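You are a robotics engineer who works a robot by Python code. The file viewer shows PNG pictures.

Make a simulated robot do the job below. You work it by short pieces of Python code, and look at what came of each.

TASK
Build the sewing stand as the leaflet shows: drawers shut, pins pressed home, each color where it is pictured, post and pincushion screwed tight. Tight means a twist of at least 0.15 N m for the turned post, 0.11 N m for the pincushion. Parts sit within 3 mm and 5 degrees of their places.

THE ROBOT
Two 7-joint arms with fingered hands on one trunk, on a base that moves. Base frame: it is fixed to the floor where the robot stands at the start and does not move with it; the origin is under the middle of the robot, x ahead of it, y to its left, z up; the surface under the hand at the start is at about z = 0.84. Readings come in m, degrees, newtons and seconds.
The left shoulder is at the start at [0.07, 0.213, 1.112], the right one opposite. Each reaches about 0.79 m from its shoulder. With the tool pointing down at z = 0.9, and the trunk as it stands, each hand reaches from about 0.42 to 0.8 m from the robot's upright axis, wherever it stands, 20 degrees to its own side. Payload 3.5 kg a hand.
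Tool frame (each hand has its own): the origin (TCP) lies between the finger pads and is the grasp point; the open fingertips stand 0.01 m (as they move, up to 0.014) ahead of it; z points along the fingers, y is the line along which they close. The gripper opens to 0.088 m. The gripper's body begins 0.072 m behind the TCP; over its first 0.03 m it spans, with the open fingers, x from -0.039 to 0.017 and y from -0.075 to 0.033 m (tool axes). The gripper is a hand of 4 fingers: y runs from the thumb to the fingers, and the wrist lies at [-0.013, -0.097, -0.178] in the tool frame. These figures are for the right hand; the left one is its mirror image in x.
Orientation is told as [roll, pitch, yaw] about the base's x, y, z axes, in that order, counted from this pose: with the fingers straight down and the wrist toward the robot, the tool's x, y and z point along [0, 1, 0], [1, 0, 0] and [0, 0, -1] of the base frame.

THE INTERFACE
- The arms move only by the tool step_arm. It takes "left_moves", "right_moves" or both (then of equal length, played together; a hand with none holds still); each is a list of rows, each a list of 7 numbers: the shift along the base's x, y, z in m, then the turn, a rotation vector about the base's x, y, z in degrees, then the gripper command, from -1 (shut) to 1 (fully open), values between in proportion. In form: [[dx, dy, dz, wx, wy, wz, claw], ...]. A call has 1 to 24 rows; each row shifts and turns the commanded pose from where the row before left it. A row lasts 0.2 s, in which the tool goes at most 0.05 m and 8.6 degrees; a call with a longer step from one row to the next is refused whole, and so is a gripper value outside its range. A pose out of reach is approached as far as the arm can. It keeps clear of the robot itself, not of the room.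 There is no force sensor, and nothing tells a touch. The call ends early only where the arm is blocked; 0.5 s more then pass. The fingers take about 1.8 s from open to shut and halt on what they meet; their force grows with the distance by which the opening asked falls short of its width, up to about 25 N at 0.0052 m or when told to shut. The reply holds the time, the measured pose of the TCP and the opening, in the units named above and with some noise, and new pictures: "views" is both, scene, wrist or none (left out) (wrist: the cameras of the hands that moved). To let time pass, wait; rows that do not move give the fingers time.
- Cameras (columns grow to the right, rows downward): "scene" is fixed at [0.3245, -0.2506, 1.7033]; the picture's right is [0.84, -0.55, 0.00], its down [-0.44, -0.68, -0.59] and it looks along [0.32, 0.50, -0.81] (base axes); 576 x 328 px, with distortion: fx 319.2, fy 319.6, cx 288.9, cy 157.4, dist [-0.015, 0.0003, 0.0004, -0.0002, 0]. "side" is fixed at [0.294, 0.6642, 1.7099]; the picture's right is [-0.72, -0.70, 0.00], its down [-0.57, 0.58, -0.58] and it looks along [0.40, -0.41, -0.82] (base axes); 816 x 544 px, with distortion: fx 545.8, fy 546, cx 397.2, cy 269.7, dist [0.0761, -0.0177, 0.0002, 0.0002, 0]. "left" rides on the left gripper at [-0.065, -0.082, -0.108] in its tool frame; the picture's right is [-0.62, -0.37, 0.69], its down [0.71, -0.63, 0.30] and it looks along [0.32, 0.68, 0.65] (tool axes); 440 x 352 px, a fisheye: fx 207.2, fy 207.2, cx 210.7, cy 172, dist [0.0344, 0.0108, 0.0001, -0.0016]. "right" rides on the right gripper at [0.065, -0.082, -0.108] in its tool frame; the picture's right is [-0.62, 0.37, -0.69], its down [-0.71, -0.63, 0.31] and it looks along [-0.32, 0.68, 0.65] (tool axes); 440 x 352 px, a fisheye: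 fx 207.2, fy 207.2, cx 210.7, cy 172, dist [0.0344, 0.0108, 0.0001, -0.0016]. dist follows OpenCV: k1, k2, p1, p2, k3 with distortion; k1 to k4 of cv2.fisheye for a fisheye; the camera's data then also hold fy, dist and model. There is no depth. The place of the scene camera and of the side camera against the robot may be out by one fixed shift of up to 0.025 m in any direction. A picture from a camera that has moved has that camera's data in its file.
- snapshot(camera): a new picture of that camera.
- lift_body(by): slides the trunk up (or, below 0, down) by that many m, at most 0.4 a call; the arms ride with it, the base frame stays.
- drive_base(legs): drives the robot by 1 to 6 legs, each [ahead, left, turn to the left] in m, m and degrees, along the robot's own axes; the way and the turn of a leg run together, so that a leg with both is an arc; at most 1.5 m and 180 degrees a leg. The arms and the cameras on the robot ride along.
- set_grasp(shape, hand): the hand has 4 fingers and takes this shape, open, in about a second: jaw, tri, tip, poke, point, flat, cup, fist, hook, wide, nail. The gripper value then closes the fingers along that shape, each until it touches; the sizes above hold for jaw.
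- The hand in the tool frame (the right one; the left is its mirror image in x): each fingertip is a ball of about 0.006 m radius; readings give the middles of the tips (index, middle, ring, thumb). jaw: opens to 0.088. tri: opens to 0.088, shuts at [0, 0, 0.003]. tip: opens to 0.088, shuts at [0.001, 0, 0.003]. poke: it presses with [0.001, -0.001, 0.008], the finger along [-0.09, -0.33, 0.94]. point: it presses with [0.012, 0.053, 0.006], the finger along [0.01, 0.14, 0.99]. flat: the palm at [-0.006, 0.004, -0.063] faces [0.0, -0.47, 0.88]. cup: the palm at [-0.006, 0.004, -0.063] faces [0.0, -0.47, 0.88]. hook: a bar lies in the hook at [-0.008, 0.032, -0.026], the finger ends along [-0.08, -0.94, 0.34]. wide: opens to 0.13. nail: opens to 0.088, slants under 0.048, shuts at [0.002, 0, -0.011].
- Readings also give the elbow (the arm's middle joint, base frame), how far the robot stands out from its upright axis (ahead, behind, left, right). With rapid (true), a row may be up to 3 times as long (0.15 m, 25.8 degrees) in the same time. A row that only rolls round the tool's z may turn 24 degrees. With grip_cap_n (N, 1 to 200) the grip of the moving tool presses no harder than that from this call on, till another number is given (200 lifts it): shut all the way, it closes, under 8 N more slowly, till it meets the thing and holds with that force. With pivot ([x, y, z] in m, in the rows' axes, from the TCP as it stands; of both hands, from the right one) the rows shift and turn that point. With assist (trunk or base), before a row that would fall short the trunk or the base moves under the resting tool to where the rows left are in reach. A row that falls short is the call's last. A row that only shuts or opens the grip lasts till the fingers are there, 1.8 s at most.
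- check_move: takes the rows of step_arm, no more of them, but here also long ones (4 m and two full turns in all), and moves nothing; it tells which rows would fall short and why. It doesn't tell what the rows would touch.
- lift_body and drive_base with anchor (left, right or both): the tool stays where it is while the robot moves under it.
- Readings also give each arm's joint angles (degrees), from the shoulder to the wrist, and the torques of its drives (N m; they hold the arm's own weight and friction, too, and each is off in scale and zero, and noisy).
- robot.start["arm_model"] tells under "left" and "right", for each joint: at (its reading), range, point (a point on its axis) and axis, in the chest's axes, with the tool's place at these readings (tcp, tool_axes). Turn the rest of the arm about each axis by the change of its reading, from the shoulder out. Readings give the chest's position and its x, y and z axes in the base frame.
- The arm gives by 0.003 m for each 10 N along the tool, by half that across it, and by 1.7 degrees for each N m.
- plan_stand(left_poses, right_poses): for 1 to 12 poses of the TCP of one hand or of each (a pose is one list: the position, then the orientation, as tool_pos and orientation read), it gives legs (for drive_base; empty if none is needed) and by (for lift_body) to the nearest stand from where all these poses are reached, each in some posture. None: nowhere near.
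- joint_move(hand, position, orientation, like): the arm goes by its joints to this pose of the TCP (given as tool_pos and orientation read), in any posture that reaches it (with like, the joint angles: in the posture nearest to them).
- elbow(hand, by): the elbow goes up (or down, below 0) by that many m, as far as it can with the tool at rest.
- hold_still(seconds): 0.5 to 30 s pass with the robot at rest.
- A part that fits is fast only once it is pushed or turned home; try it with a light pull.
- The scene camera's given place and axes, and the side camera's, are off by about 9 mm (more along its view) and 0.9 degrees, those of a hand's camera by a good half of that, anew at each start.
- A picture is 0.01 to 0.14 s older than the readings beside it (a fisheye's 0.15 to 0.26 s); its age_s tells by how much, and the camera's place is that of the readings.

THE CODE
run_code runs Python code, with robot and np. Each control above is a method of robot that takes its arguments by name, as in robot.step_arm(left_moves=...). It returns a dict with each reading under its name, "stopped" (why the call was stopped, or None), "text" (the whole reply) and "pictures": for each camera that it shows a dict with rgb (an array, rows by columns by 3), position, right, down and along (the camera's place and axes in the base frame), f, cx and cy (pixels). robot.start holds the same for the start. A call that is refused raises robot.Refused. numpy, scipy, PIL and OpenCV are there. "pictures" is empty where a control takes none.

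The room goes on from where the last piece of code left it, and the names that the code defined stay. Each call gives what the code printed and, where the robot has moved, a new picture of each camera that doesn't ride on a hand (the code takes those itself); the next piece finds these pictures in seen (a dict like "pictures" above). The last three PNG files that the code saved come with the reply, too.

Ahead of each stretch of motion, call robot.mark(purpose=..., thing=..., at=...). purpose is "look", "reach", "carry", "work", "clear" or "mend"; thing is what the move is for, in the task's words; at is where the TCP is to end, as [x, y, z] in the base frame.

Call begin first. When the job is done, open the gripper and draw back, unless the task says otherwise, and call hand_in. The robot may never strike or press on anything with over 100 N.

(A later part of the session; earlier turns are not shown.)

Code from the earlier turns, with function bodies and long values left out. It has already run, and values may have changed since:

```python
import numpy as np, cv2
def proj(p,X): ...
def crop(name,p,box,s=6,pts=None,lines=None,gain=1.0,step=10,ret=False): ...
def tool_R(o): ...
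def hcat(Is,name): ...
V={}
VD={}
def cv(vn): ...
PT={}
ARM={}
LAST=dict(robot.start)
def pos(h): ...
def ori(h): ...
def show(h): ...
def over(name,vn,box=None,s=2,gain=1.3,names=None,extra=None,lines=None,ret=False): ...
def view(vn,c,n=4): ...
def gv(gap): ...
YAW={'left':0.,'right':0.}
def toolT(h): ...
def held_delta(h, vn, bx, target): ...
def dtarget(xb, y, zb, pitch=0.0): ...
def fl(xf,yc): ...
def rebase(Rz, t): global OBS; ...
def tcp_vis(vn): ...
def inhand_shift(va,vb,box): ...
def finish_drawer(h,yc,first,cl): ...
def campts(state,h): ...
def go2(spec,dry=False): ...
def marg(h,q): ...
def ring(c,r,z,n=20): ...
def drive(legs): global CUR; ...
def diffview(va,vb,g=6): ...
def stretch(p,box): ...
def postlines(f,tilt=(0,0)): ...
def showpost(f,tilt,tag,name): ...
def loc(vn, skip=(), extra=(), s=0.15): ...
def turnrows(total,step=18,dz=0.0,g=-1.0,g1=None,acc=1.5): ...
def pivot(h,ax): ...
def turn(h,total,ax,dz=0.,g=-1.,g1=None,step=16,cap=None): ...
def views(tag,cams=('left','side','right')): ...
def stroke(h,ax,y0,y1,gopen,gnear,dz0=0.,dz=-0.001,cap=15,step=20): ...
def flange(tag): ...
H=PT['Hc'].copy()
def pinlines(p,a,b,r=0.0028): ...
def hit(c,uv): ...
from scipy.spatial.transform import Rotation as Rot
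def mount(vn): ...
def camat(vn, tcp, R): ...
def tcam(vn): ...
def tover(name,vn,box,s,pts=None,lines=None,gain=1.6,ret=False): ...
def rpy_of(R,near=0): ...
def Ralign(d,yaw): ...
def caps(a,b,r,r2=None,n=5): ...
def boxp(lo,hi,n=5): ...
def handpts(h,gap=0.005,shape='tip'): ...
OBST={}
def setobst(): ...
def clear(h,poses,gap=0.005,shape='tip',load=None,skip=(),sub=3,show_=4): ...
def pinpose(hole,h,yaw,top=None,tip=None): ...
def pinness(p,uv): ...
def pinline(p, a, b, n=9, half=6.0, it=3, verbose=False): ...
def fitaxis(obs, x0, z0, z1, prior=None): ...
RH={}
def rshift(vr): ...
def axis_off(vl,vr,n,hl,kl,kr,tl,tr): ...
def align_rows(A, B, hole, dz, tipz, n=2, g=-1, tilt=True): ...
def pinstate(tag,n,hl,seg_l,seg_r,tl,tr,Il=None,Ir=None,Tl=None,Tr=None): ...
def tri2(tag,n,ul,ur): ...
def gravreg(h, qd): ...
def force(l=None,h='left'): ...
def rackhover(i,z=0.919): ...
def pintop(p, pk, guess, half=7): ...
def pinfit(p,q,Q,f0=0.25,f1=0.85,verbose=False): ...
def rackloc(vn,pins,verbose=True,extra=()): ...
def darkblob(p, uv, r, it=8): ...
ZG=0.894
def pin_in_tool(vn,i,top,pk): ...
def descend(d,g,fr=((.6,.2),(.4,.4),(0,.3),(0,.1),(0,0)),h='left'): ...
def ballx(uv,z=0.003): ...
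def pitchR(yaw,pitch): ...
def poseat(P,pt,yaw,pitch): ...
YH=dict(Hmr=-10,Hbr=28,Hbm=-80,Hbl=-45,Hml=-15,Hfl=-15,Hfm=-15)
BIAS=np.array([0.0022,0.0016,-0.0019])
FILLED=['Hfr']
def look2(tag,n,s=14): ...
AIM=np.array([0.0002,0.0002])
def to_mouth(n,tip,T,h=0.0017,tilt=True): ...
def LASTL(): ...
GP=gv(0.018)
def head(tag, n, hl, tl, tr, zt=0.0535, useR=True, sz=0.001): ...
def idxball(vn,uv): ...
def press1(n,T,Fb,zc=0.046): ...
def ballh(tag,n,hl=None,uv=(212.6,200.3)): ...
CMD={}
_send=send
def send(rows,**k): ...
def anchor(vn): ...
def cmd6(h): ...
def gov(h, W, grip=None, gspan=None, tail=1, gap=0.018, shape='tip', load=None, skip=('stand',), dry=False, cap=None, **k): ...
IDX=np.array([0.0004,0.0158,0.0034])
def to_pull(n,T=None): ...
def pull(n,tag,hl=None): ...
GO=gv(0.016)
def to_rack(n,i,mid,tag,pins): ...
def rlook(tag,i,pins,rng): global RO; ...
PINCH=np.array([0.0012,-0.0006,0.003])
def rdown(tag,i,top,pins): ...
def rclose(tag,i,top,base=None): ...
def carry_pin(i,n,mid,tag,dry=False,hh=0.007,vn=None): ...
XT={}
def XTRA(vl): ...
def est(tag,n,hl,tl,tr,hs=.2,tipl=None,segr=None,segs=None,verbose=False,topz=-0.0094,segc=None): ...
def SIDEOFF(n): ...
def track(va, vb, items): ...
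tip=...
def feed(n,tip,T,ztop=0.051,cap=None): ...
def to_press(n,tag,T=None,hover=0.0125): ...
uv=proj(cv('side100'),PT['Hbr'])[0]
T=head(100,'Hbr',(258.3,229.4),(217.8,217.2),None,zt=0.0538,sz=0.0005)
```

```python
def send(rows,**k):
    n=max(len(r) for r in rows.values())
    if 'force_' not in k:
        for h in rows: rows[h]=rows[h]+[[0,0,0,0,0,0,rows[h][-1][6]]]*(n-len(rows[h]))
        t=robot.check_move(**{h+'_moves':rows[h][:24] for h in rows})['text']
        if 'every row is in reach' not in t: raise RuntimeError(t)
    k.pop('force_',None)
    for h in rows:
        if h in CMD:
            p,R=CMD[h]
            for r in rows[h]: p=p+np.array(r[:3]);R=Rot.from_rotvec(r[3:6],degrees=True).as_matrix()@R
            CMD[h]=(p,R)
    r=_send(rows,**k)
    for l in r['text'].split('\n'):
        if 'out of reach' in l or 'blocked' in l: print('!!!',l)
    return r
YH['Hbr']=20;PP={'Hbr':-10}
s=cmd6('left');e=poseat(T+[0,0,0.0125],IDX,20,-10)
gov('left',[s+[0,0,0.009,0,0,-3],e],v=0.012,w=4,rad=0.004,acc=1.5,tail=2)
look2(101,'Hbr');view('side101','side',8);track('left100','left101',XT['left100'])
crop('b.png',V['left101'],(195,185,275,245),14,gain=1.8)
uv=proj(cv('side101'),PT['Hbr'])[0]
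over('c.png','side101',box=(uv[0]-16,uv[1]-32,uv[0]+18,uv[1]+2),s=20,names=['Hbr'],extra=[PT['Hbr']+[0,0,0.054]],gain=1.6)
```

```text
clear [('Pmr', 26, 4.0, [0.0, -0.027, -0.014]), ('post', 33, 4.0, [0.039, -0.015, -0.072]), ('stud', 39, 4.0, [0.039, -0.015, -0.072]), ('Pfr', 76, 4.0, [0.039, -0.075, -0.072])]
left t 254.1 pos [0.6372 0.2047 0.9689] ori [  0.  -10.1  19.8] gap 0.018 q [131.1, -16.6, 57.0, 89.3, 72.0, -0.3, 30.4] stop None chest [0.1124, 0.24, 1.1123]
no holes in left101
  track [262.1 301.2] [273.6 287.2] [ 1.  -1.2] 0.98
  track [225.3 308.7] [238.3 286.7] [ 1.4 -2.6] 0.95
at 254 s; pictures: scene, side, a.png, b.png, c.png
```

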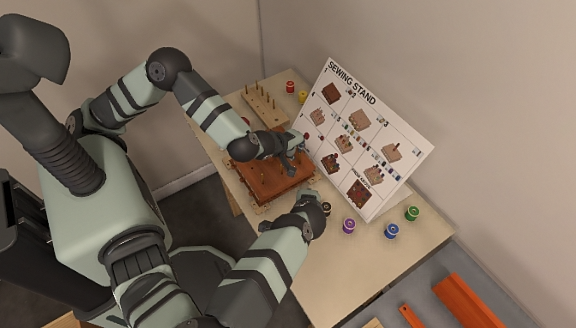

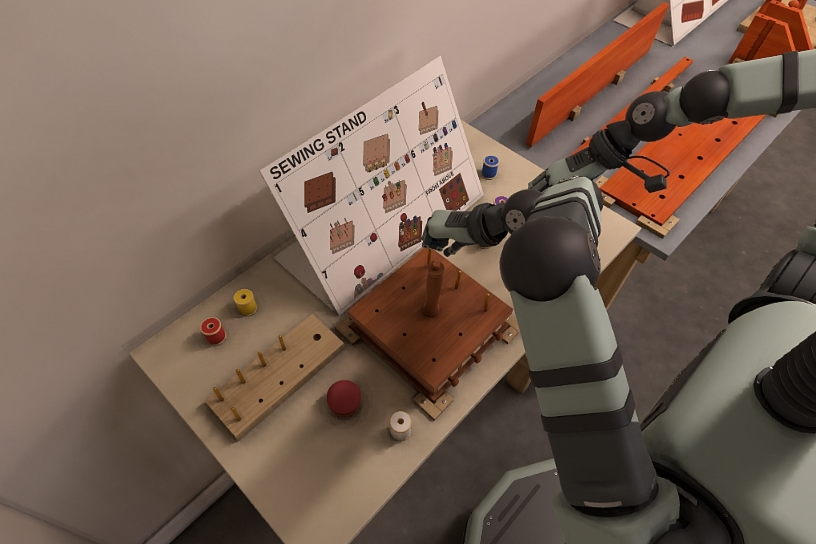

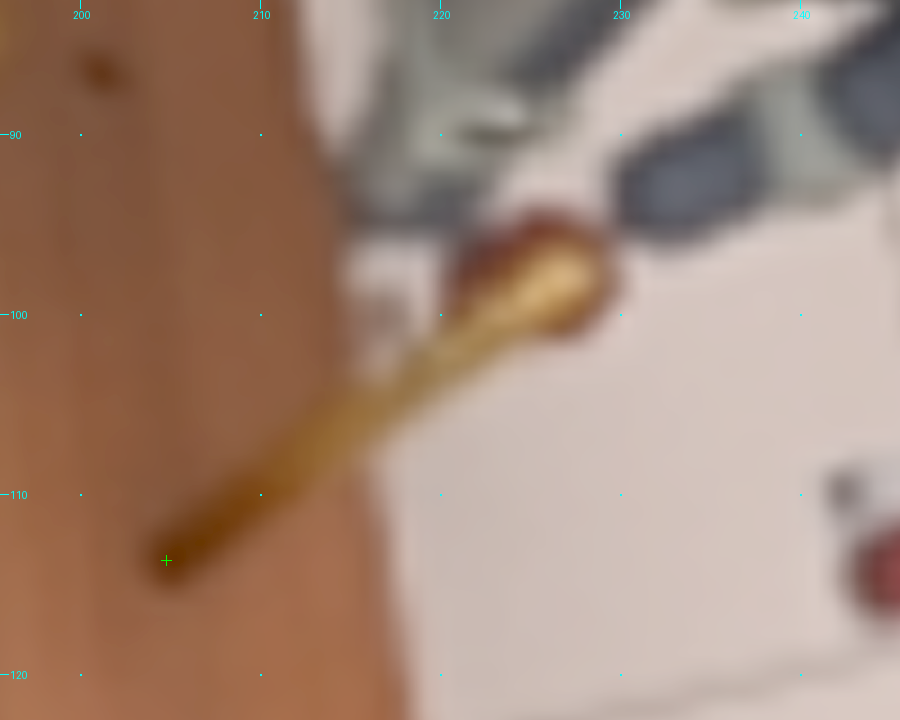

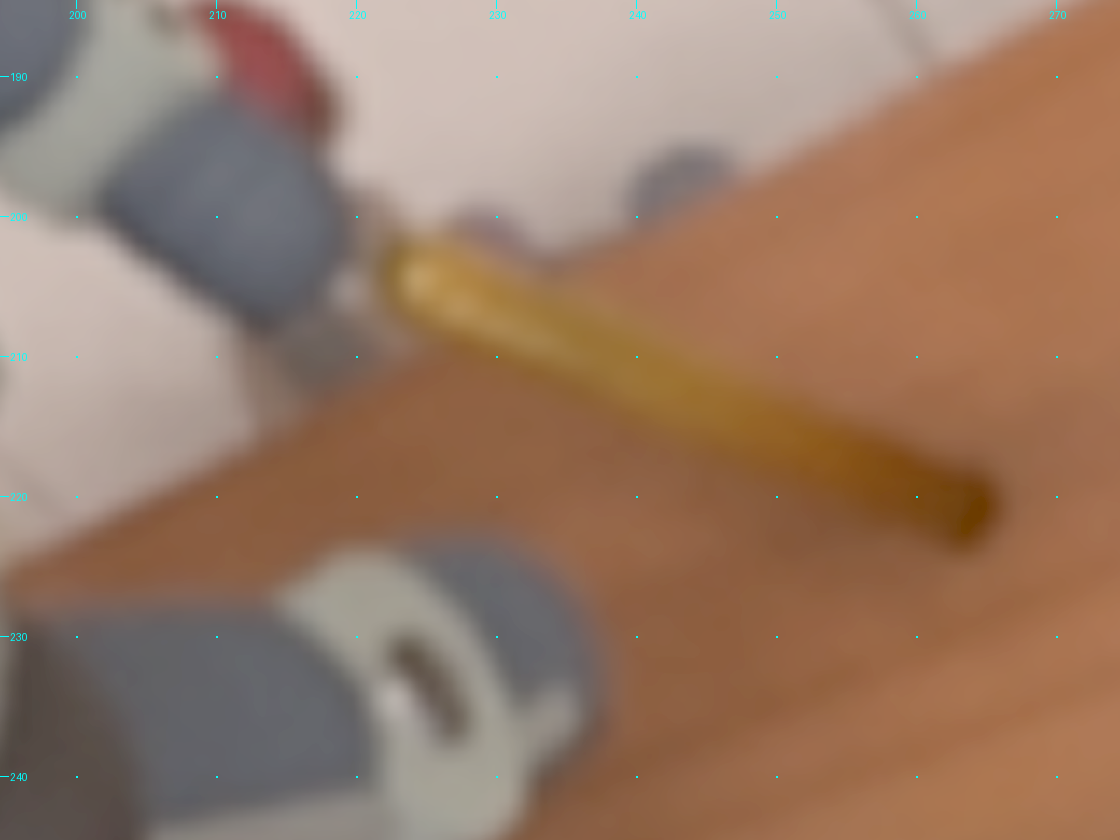

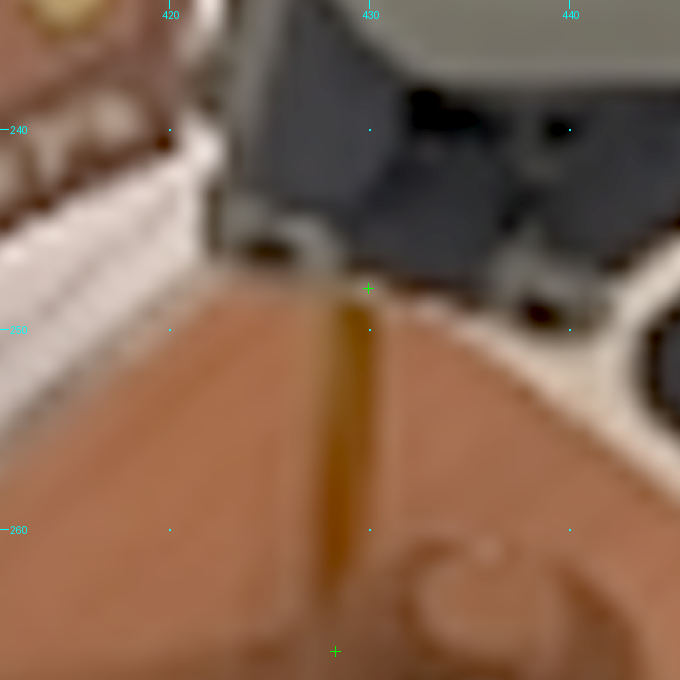

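```python
import inspect
T=head(101,'Hbr',(263,220.8),(225,204.8),(226.7,98))
anchor('left101');Fb=idxball('left101',(212.6,200.3));print(((Fb-PT['Hbr'])*1000).round(1))
press1('Hbr',T,Fb,zc=0.041)
look2(102,'Hbr')
crop('b.png',V['left102'],(195,185,275,245),14,gain=1.8,pts=proj(cv('left102'),PT['Hbr']))
```

```text
loc left101 3 holes [-0.   0.2 -1.1] [-0.01  0.04  0.03] max res px 0.23
head [-0.3  1.3 53.3] res [ 0.5 -0.3 -0.  -1.1 -0.2] in tool [-0.9 12.9 16.3]
[-0.4  2.7 66.5]
left t 256.0 pos [0.6409 0.2032 0.9549] ori [ -0.6 -11.7  20.3] gap 0.022 q [129.0, -18.3, 55.3, 88.3, 71.6, 2.2, 32.1] stop None chest [0.1096, 0.2401, 1.1132]
[ 0.1 -1.4  0. ] 0.0047 [[0.0, 0.0177, 0.003], [0.0062, -0.0028, -0.0399], [0.0203, -0.0054, -0.0464], [0.0, -0.0162, 0.0014]] [ 2.4 -0.7 22.1]
no holes in left102
at 256 s; pictures: scene, side, a.png, b.png
```

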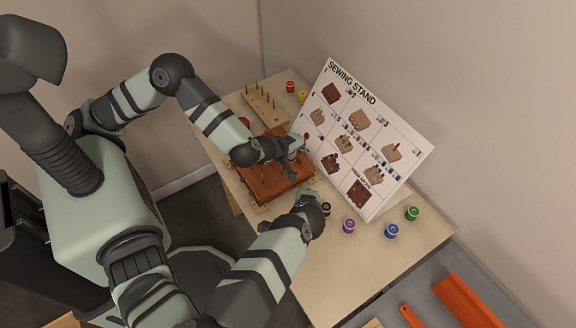

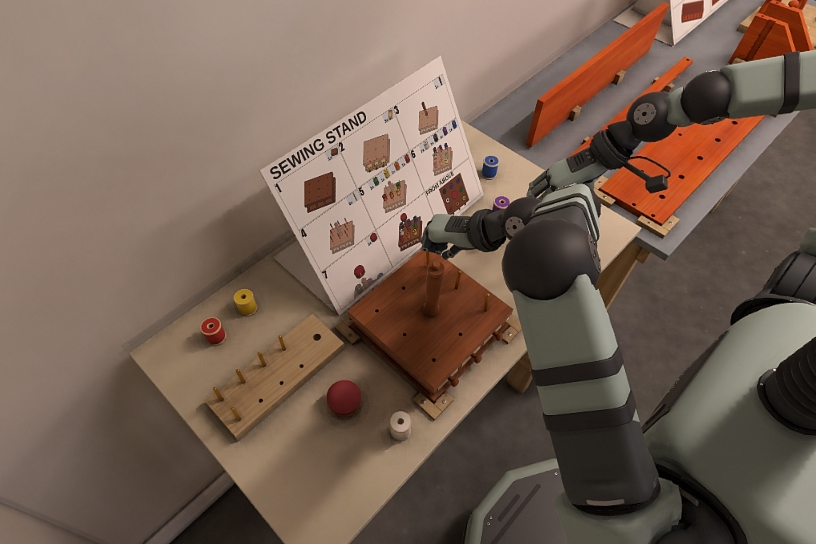

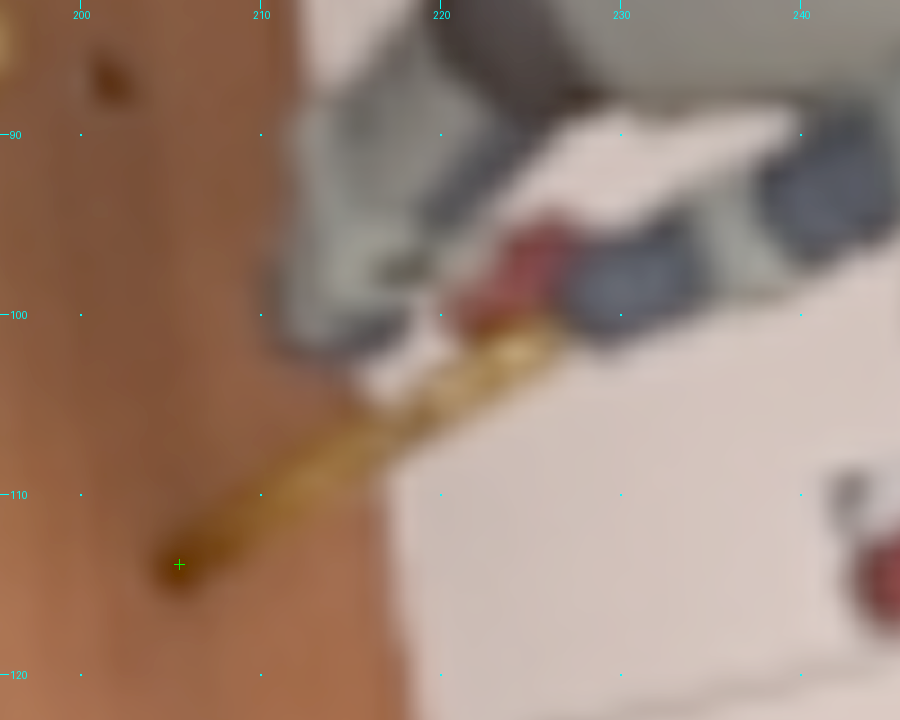

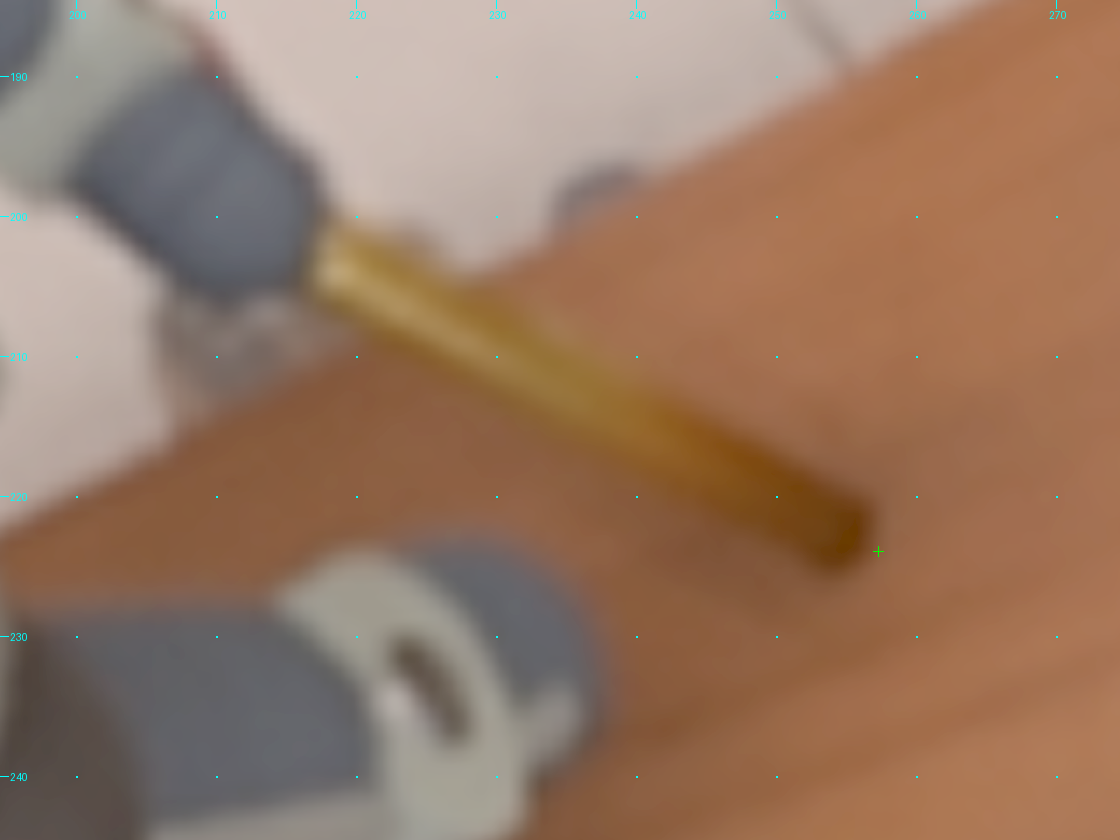

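```python
b=ballh(102,'Hbr',(254.2,222.6),(212.4,200.5))
T=head(102,'Hbr',(254.2,222.6),(218.3,203.6),(224.5,101.8),zt=0.047,sz=0.003)
print(cmd6('left'))
```

```text
loc left102 1 holes [ 2.6  1.1 -0.6] [-0.03  0.04 -0.  ] max res px 0.07
fingertip [ 3.5  1.6 51.9]
loc left102 1 holes [ 2.6  1.1 -0.6] [-0.03  0.04 -0.  ] max res px 0.07
head [ 6.4  4.7 41.8] res [ 0.9 -0.1  0.8 -1.8 -1.7] in tool [ 2.7 17.3 13.9]
[  0.6367   0.2026   0.9423   0.     -10.1     19.8   ]
at 256 s; pictures: none, as the robot has not moved
```

```python
views(103,('left','right'))
pr=cv('right54');dr=proj(pr,PT['Hbr'])[0]-RH['Hbr']-rshift('right103');print(dr)
for z in (0.041,0.044,0.047,0.05,0.0535): print(z,proj(pr,PT['Hbr']+[0,0,z])[0]-dr)
print('ball',proj(pr,b)[0]-dr)
hcat([crop('a.png',V[v],(198,88,240,120),16,gain=1.5,ret=True) for v in('right101','right103')],'a.png')
hcat([crop('b.png',V[v],(200,190,270,232),10,gain=1.8,ret=True) for v in('left101','left103')],'b.png')
view('side103','side',8)
ps=cv('side103');a=proj(ps,[PT['Hbr'],PT['Hbr']+[0,0,0.06]]);print(a)
crop('c.png',V['side103'],(410,235,450,280),18,gain=1.6,pts=list(a))
```

```text
[-0.7334  0.2515]
0.041 [222.194  102.2751]
0.044 [223.5043 101.3798]
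0.047 [224.8269 100.4782]
0.05 [226.1619  99.5703]
0.0535 [227.735   98.5034]
ball [228.2692  99.0641]
[[428.2767 266.1006]
 [430.162  245.8369]]
at 256 s; pictures: a.png, b.png, c.png
```

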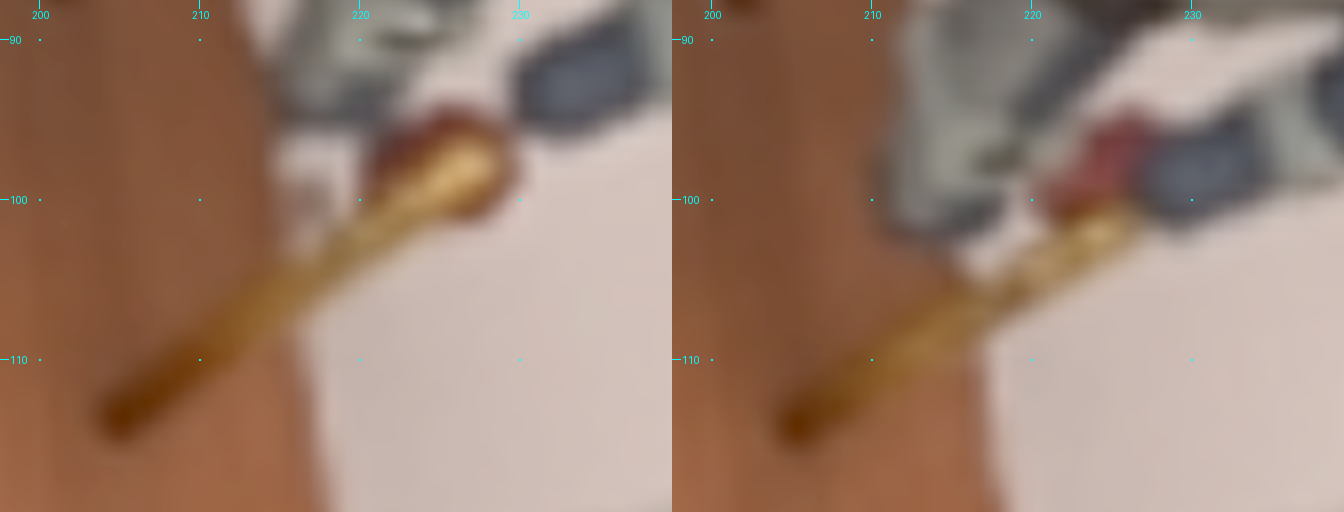

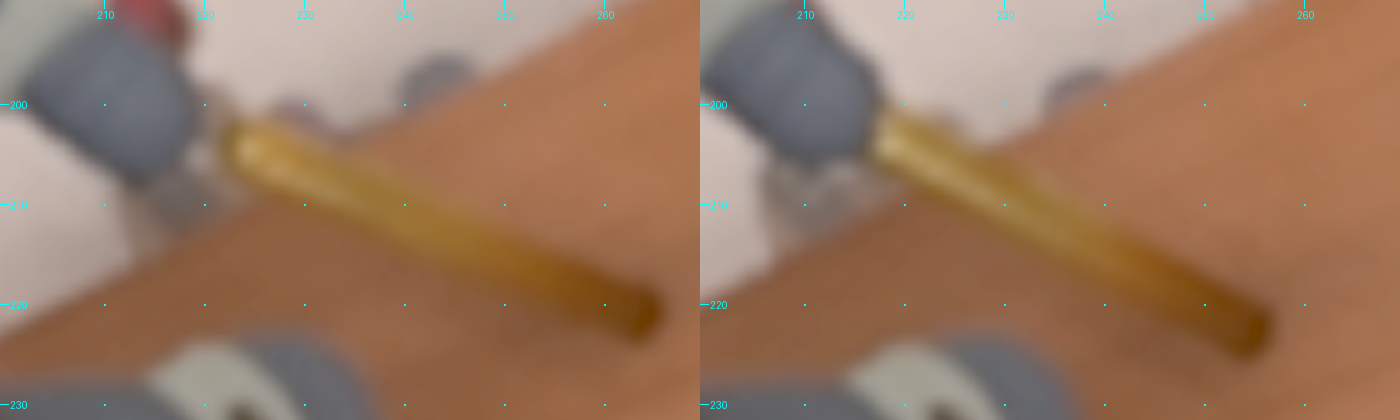

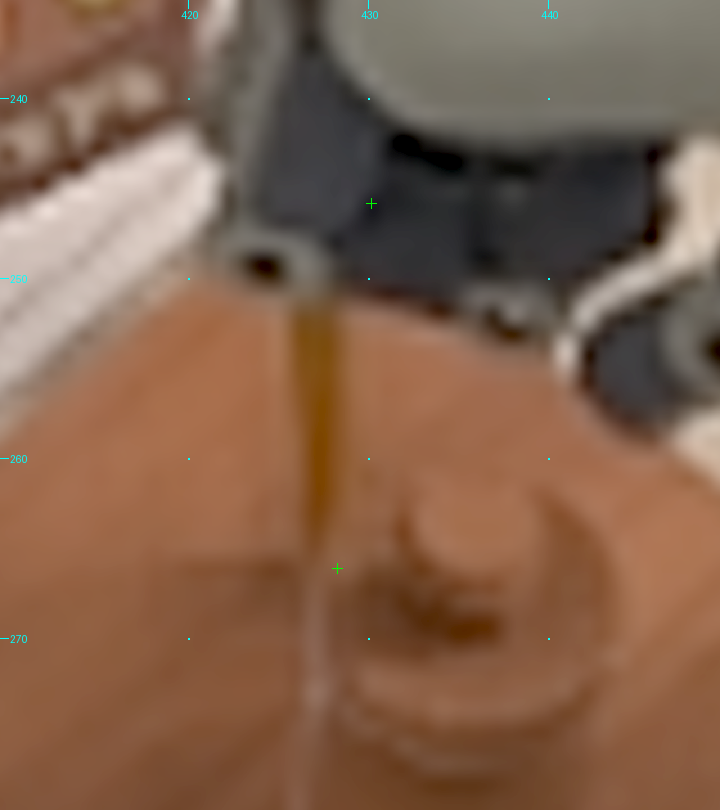

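```python
to_pull('Hbr',PT['Hbr']+np.array([0.003,0.0015,0.047]))
robot.step_arm(left_moves=[[0,0,0,0,0,0,gv(0.015)]]) if False else None
look2(104,'Hbr')
view('side104','side',8)
crop('c.png',V['side104'],(410,235,450,280),18,gain=1.6,pts=list(a))
```

```text
clear [('Pmr', 14, 0.0, [0.0, -0.028, -0.03]), ('post', 31, 7.0, [0.013, -0.06, -0.125]), ('stud', 34, 7.0, [0.013, -0.06, -0.125]), ('Pfr', 51, 0.0, [0.039, -0.075, -0.072])]
left t 257.7 pos [0.6557 0.2094 0.9411] ori [ 0.  -4.3 19.9] gap 0.0176 q [126.3, -15.3, 53.7, 83.0, 67.2, -3.0, 24.5] stop None chest [0.1124, 0.2389, 1.1118]
loc left104 1 holes [-2.2  0.9 -0.7] [-0.04 -0.05  0.01] max res px 0.04
at 258 s; pictures: scene, side, b.png, a.png, c.png
```

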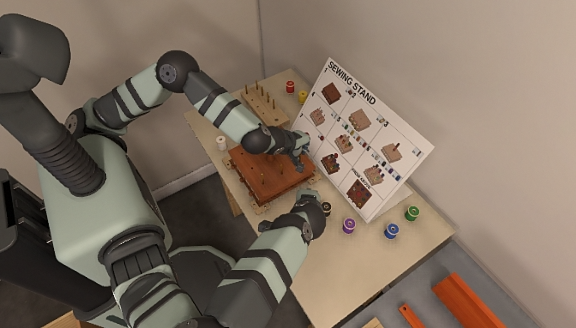

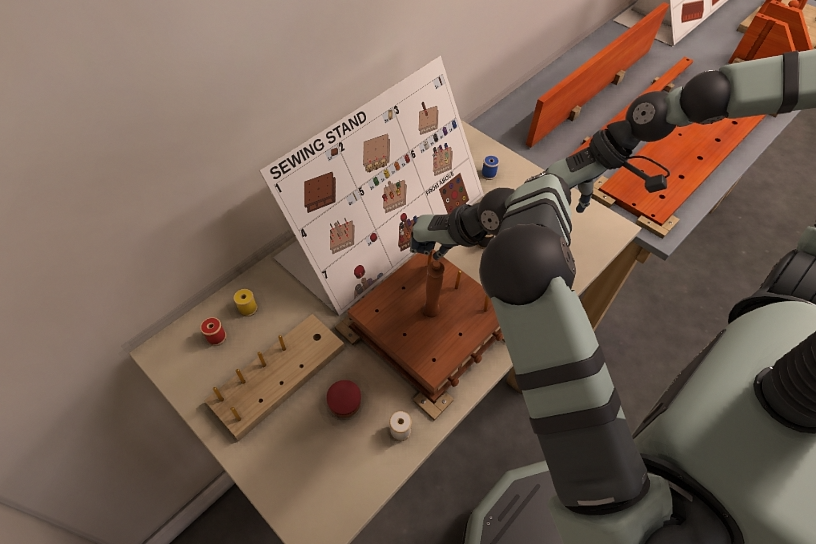

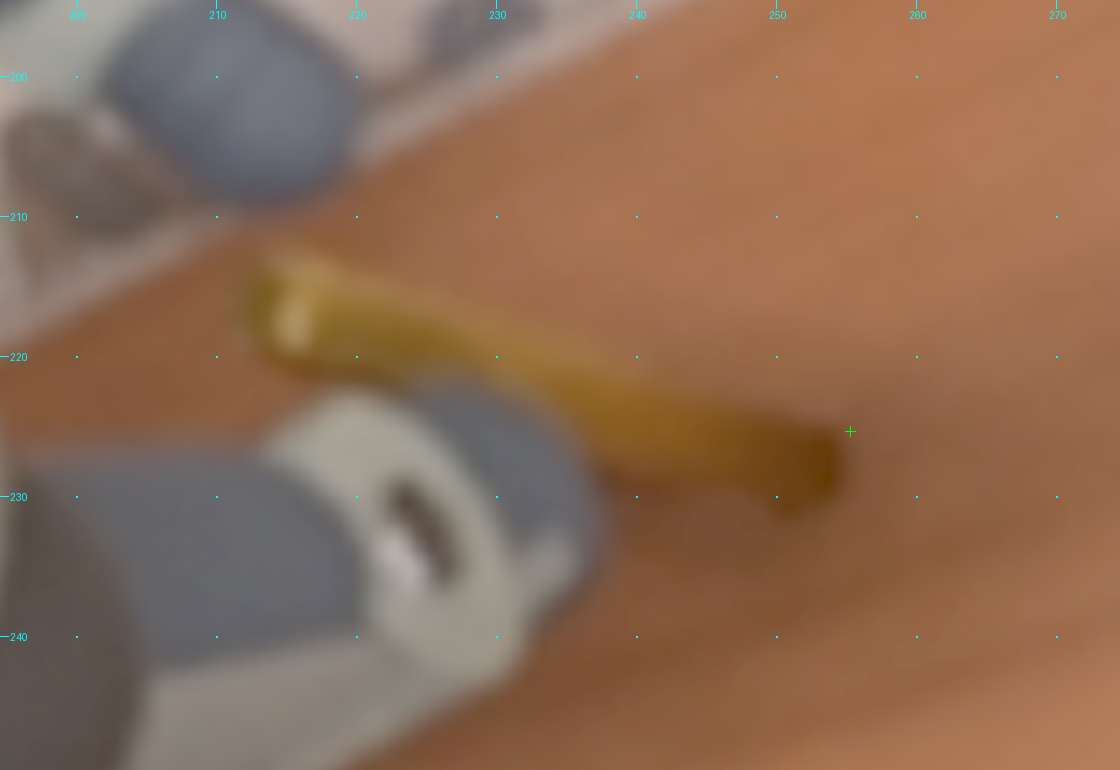

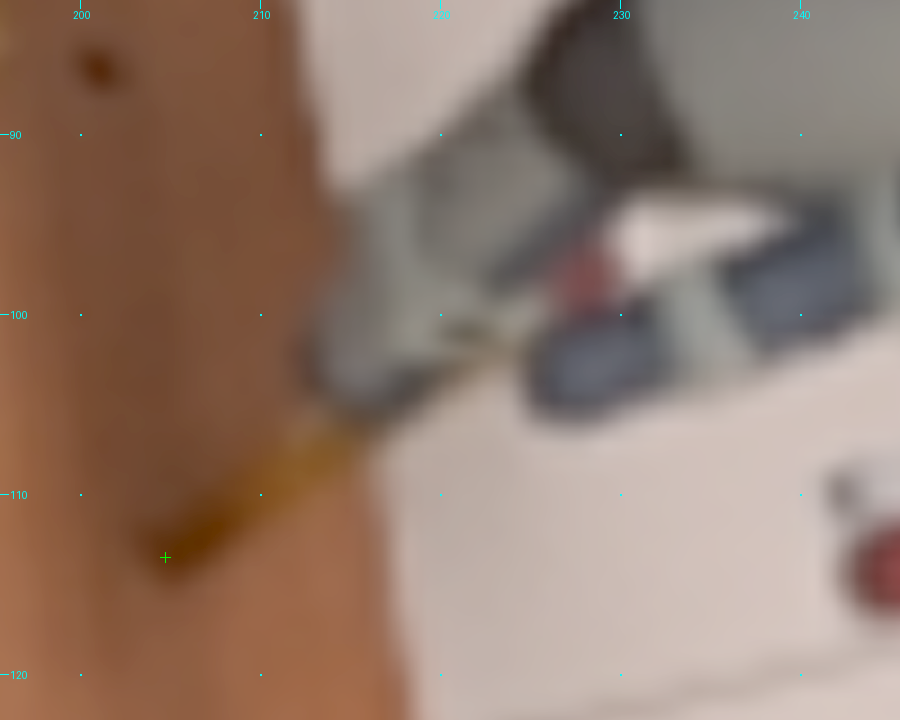

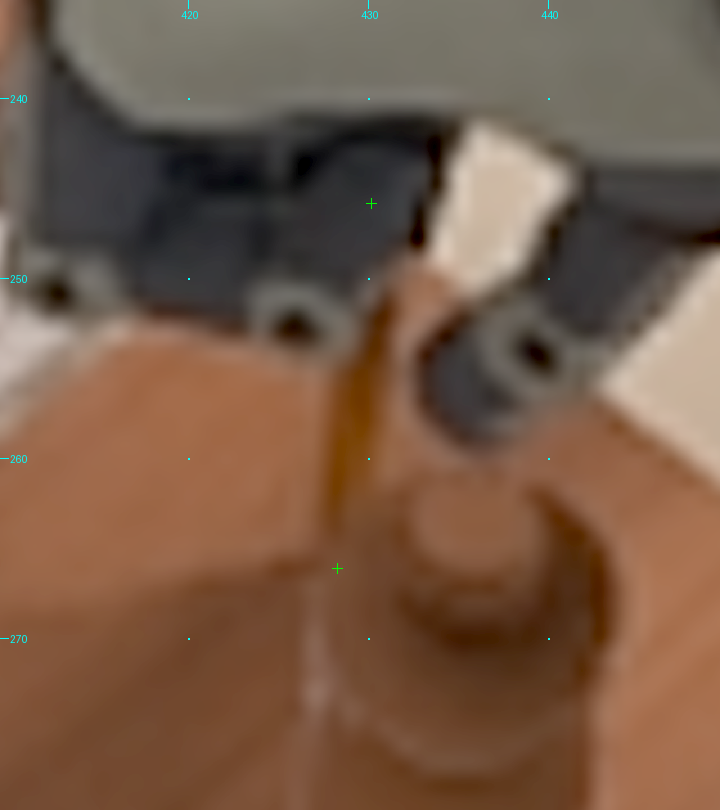

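```python
views(105,('left','right'))
crop('b.png',V['left105'],(195,195,275,250),14,gain=1.8)
T=head(105,'Hbr',(251.5,227.7),(215.8,217.3),None,zt=0.047)
print(PINCH, cmd6('left'))
```

```text
loc left105 2 holes [-0.5 -2.4 -7.5] [-0.04 -0.08 -0.02] max res px 0.35
head [-0.9 -0.2 47. ] res [-0.  0.  0.] in tool [ 2.8 -1.  -0.3]
[ 0.0012 -0.0006  0.003 ] [ 0.6545  0.2083  0.9408  0.     -4.5    20.    ]
at 258 s; pictures: b.png
```

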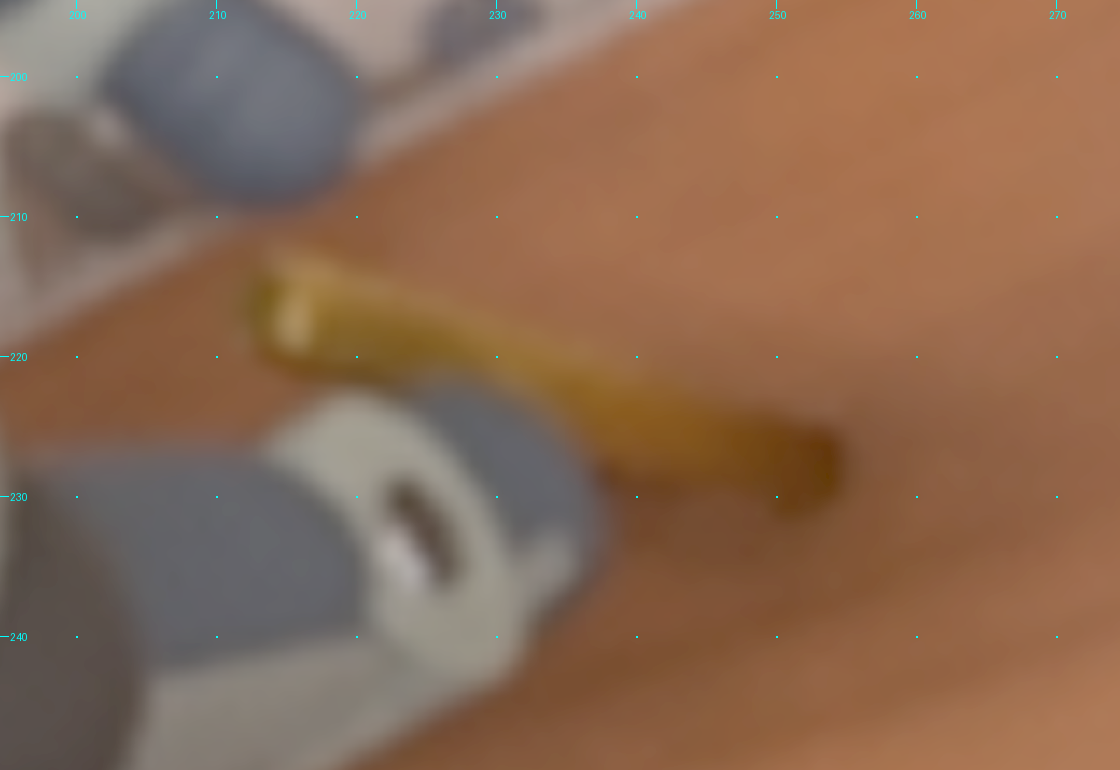

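```python
VD.pop('left105',None)
send({'left':[[-0.002,-0.0007,0,0,0,0,gv(0.015)]]})
pull('Hbr',106)
```

```text
left t 259.8 pos [0.6529 0.2087 0.9403] ori [ 0.  -4.3 19.9] gap 0.0029 q [125.6, -14.8, 55.1, 82.8, 68.8, -2.0, 24.1] stop None chest [0.1124, 0.2389, 1.1116]
   tips [[-0.0008, 0.0054, 0.003], [0.0059, -0.0032, -0.0428], [0.0204, -0.0056, -0.0499], [-0.0008, -0.0084, 0.0022]]
pull [ 0.6 -0.  -3.4] [[-0.0008, 0.0054, 0.003], [0.0062, -0.0035, -0.0436], [0.0204, -0.0056, -0.0499], [0.0, -0.0079, 0.0035]]
at 261 s; pictures: scene, side, b.png, a.png
```

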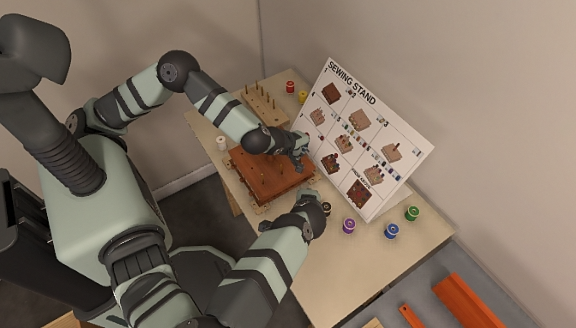

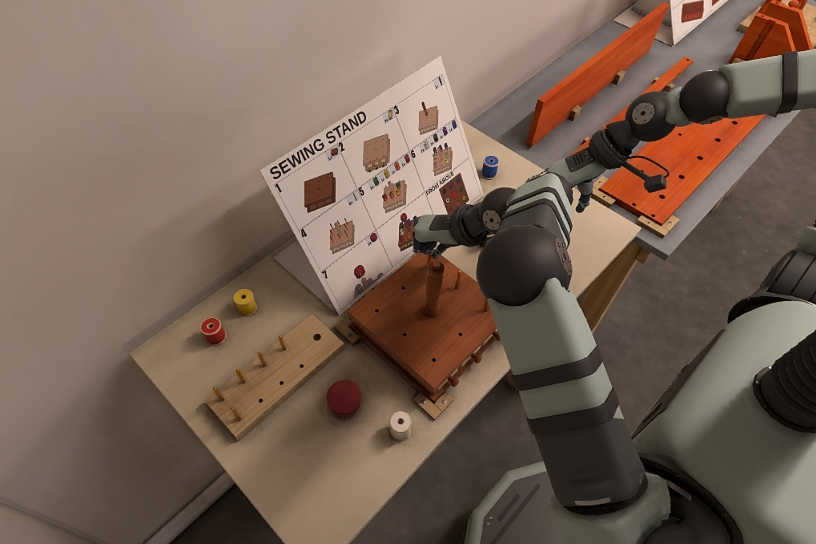

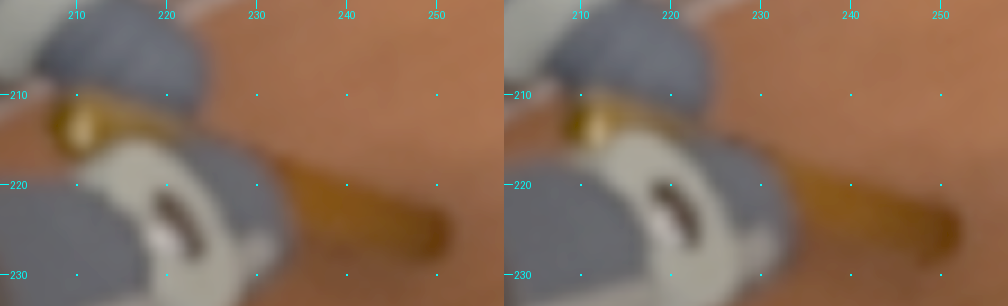

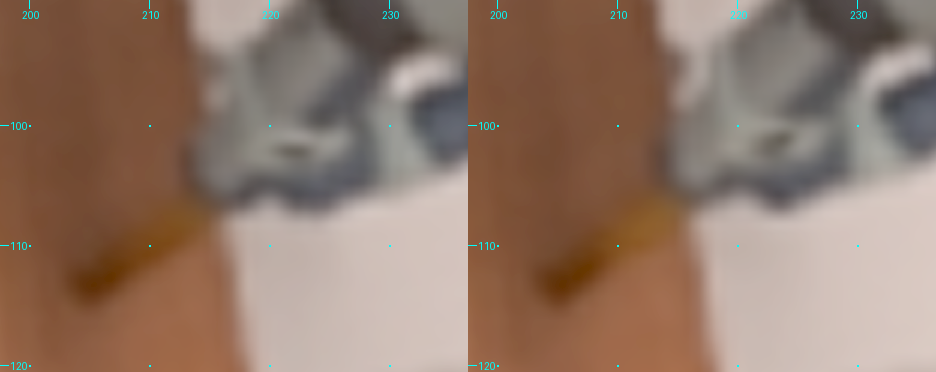

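```python
PINCH[0]=0.001
# trial of the way first
s=cmd6('left');Q=PT['Q5'];e=poseat(np.r_[Q[:2],ZG+0.023],PINCH,0,-4.5)
mid=[(0.655,0.225,1.02,.05),(0.675,0.38,1.02,.6)]
W=[s+[0,0,0.05,0,0,0]]+[np.r_[m[:3],s[3:]+(e[3:]-s[3:])*m[3]] for m in mid]+[e+[0,0,0.045,0,0,0],e]
_=gov('left',W,rad=[0.02]+[0.04]*len(mid)+[0.03],gap=0.016,skip=('stand','Q5'),dry=True)
mid=[(0.655,0.23,1.04,.05),(0.675,0.38,1.04,.6)]
W=[s+[0,0,0.05,0,0,0]]+[np.r_[m[:3],s[3:]+(e[3:]-s[3:])*m[3]] for m in mid]+[e+[0,0,0.045,0,0,0],e]
_=gov('left',W,rad=[0.02]+[0.04]*len(mid)+[0.03],gap=0.016,skip=('stand','Q5'),dry=True)
```

```text
clear [('Q1', 18, 15.0, [0.0, 0.025, -0.007]), ('post', 27, 4.3, [0.0, -0.028, -0.03]), ('Pmr', 28, 0.0, [0.0, -0.028, -0.03]), ('stud', 29, 4.3, [0.0, -0.029, -0.037])]
15 every row is in reach
left fingertips at the last pose, as now bent (base frame): [[0.688, 0.612, 0.917], [0.676, 0.62, 0.963], [0.672, 0.634, 0.969], [0.675, 0.613, 0.916]]
clear [('Q1', 18, 16.0, [0.0, 0.025, -0.007]), ('Pmr', 28, 0.0, [0.0, -0.028, -0.03]), ('post', 33, 0.0, [0.013, -0.06, -0.125]), ('stud', 36, 0.0, [0.013, -0.06, -0.125])]
16 every row is in reach
left fingertips at the last pose, as now bent (base frame): [[0.689, 0.612, 0.917], [0.676, 0.62, 0.963], [0.673, 0.634, 0.969], [0.675, 0.613, 0.916]]
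at 261 s; pictures: scene, side
```

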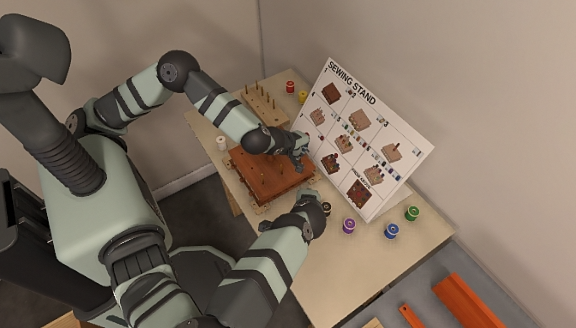

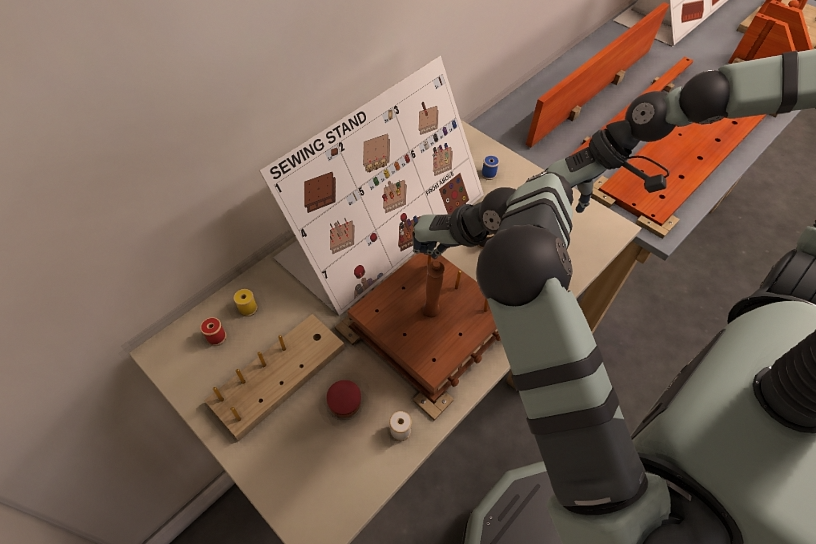

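```python
def to_rack(n,i,mid,tag,pins):
    FILLED.append(n);OBST['P'+n[1:]]=(PT[n][:2],0.0035,H[2]+0.051)
    s=cmd6('left');robot.mark(purpose='clear',thing='pin',at=[round(float(v),3) for v in s[:3]+[0,0,0.04]])
    send({'left':[[0,0,0,0,0,0,GO]]})
    Q=PT['Q%d'%i];e=poseat(np.r_[Q[:2],ZG+0.023],PINCH,0,-4.5)
    robot.mark(purpose='reach',thing='pin',at=[round(float(v),3) for v in e[:3]-[0,0,0.023]])
    W=[s+[0,0,0.05,0,0,0]]+[np.r_[m[:3],s[3:]+(e[3:]-s[3:])*m[3]] for m in mid]+[e+[0,0,0.045,0,0,0],e]
    gov('left',W,rad=[0.02]+[0.04]*len(mid)+[0.03],gap=0.016,skip=('stand','P'+n[1:],'Q%d'%i),tail=2)
    rlook(tag,i,pins,(0.2,0.7));views(tag,('side',))
def descend(d,g,fr=((.6,.2),(.4,.4),(0,.3),(0,.1),(0,0),(0,0)),h='left'):
    send({h:[[float(d[0]*a),float(d[1]*a),float(d[2]*b),0,0,0,g] for a,b in fr]});show(h)
to_rack('Hbr',5,[(0.655,0.23,1.035,.05),(0.675,0.38,1.035,.6)],108,[2,3,4])
view('x','left',1) if False else None
crop('b.png',V['left108'],(120,90,340,290),4,gain=1.4,pts=list(proj(cv('left108'),[PT[k] for k in PT if k[0] in 'qQ'])))
```

```text
clear [('Q1', 18, 16.0, [0.0, 0.025, -0.007]), ('Pmr', 28, 0.0, [0.0, -0.028, -0.03]), ('post', 33, 0.0, [0.013, -0.06, -0.125]), ('stud', 36, 4.7, [0.0, -0.027, -0.022])]
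left t 266.6 pos [0.6831 0.6139 0.9199] ori [-0.3 -4.2  0.4] gap 0.0149 q [135.2, 56.4, 29.8, 97.5, 33.1, 4.3, -51.9] stop None chest [0.1128, 0.2406, 1.1117]
rackloc [ 1.   0.  -3.8] [0.02 0.01 0.08] sd [0.28 0.3  0.33] {'q8': [-0.1, 0.0], 'q7': [-0.1, 0.0], 'q6': [0.1, 0.1], 'big': [0.1, 0.1], 'Q2': [0.2, -1.2], 'Q3': [0.3, -1.1], 'Q4': [-0.1, -0.9]} vis [0.6795 0.6119 0.9212] read [0.6831 0.6139 0.9199]
at 267 s; pictures: scene, side, a.png, b.png
```

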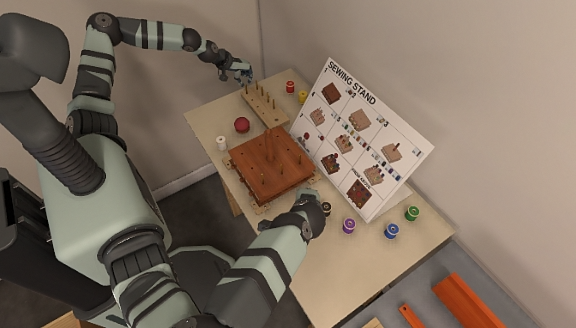

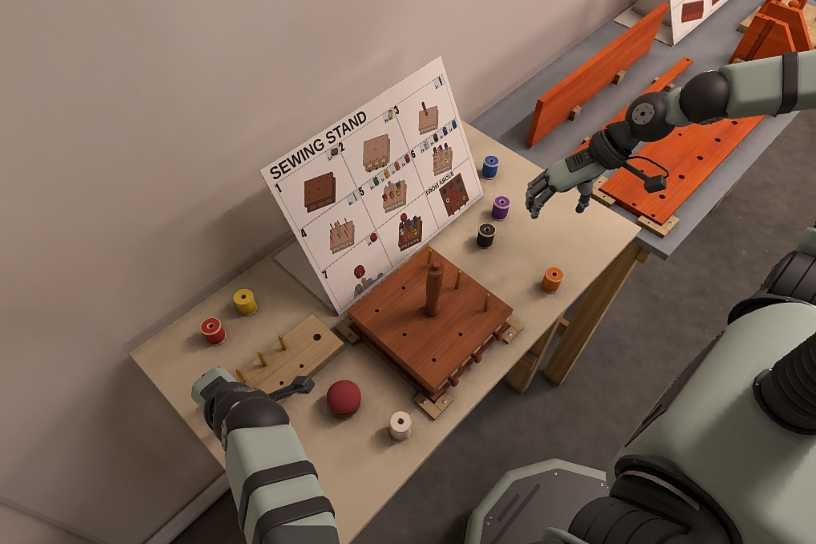

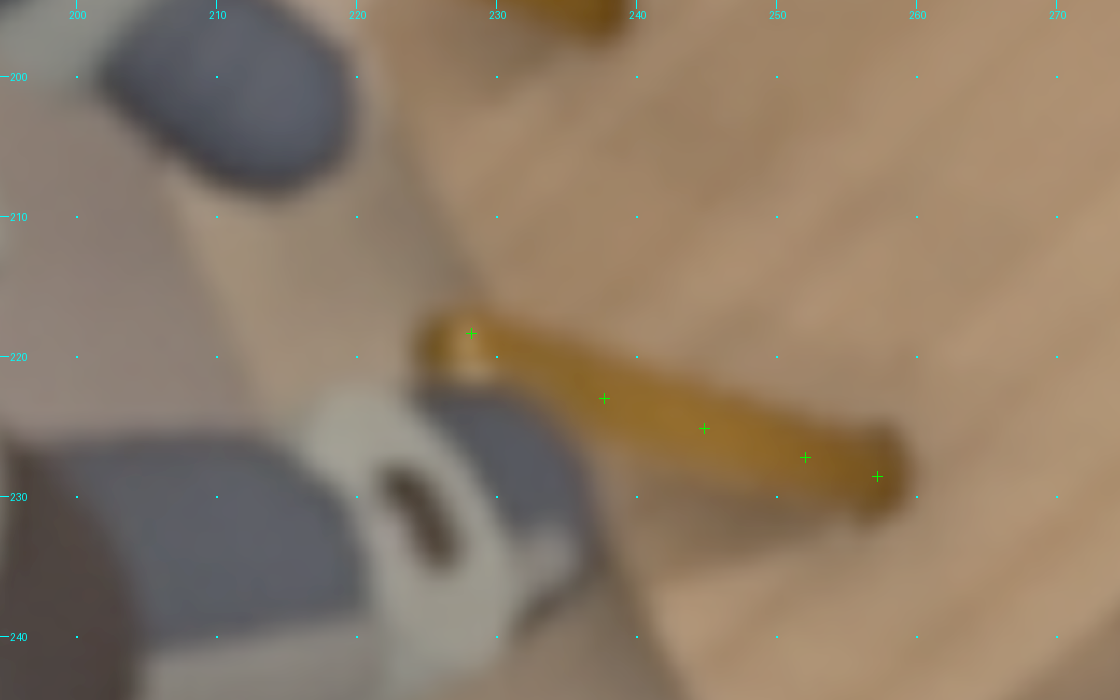

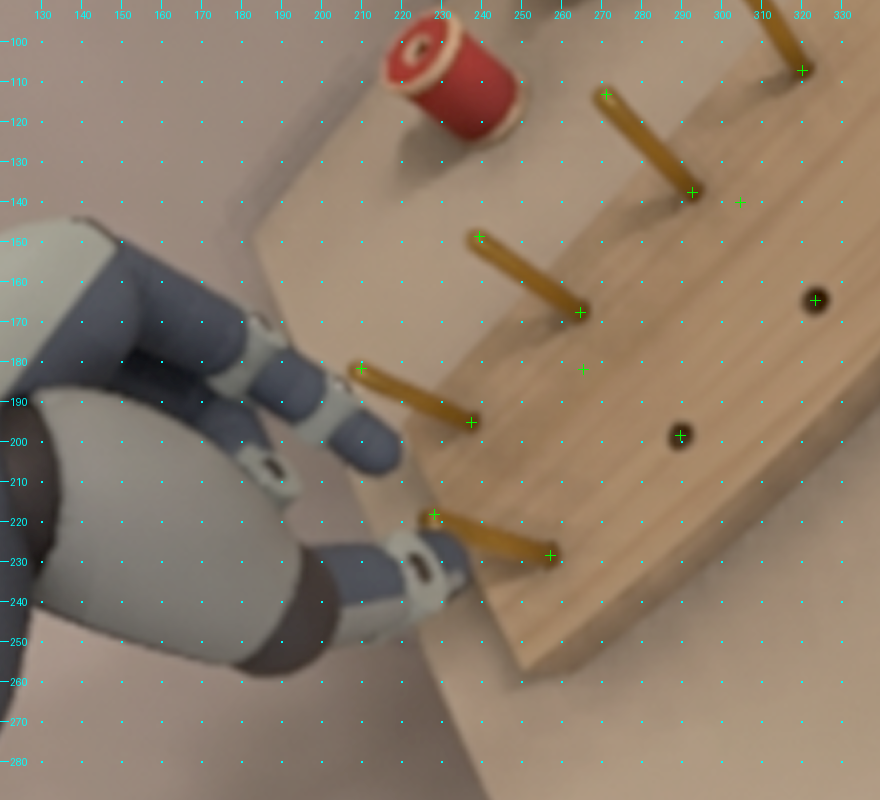

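```python
rdown(108,5,(227.5,219.7),[2,3,4])
```

```text
top [-0.6  1.1  0.1] base [-0.1  0.1  0. ] grasp pt in tool [ 3.46 -0.92 27.22]
[  1.4   2.3 -24.2]
left t 267.9 pos [0.6837 0.6164 0.8949] ori [-0.3 -4.2  0.4] gap 0.0123 q [130.4, 57.6, 31.4, 96.6, 30.9, 6.2, -53.8] stop None chest [0.1129, 0.2405, 1.1121]
rackloc [ 0.7  0.  -3.5] [ 0.01 -0.01  0.06] sd [0.25 0.26 0.28] {'q8': [-0.1, 0.1], 'q7': [-0.0, 0.0], 'q6': [0.1, 0.0], 'big': [0.1, 0.1], 'Q2': [-0.1, -1.5], 'Q3': [0.0, -1.4], 'Q4': [-0.2, -1.1]} vis [0.6807 0.6149 0.8971] read [0.6837 0.6164 0.8949]
at 268 s; pictures: scene, side, a.png
```

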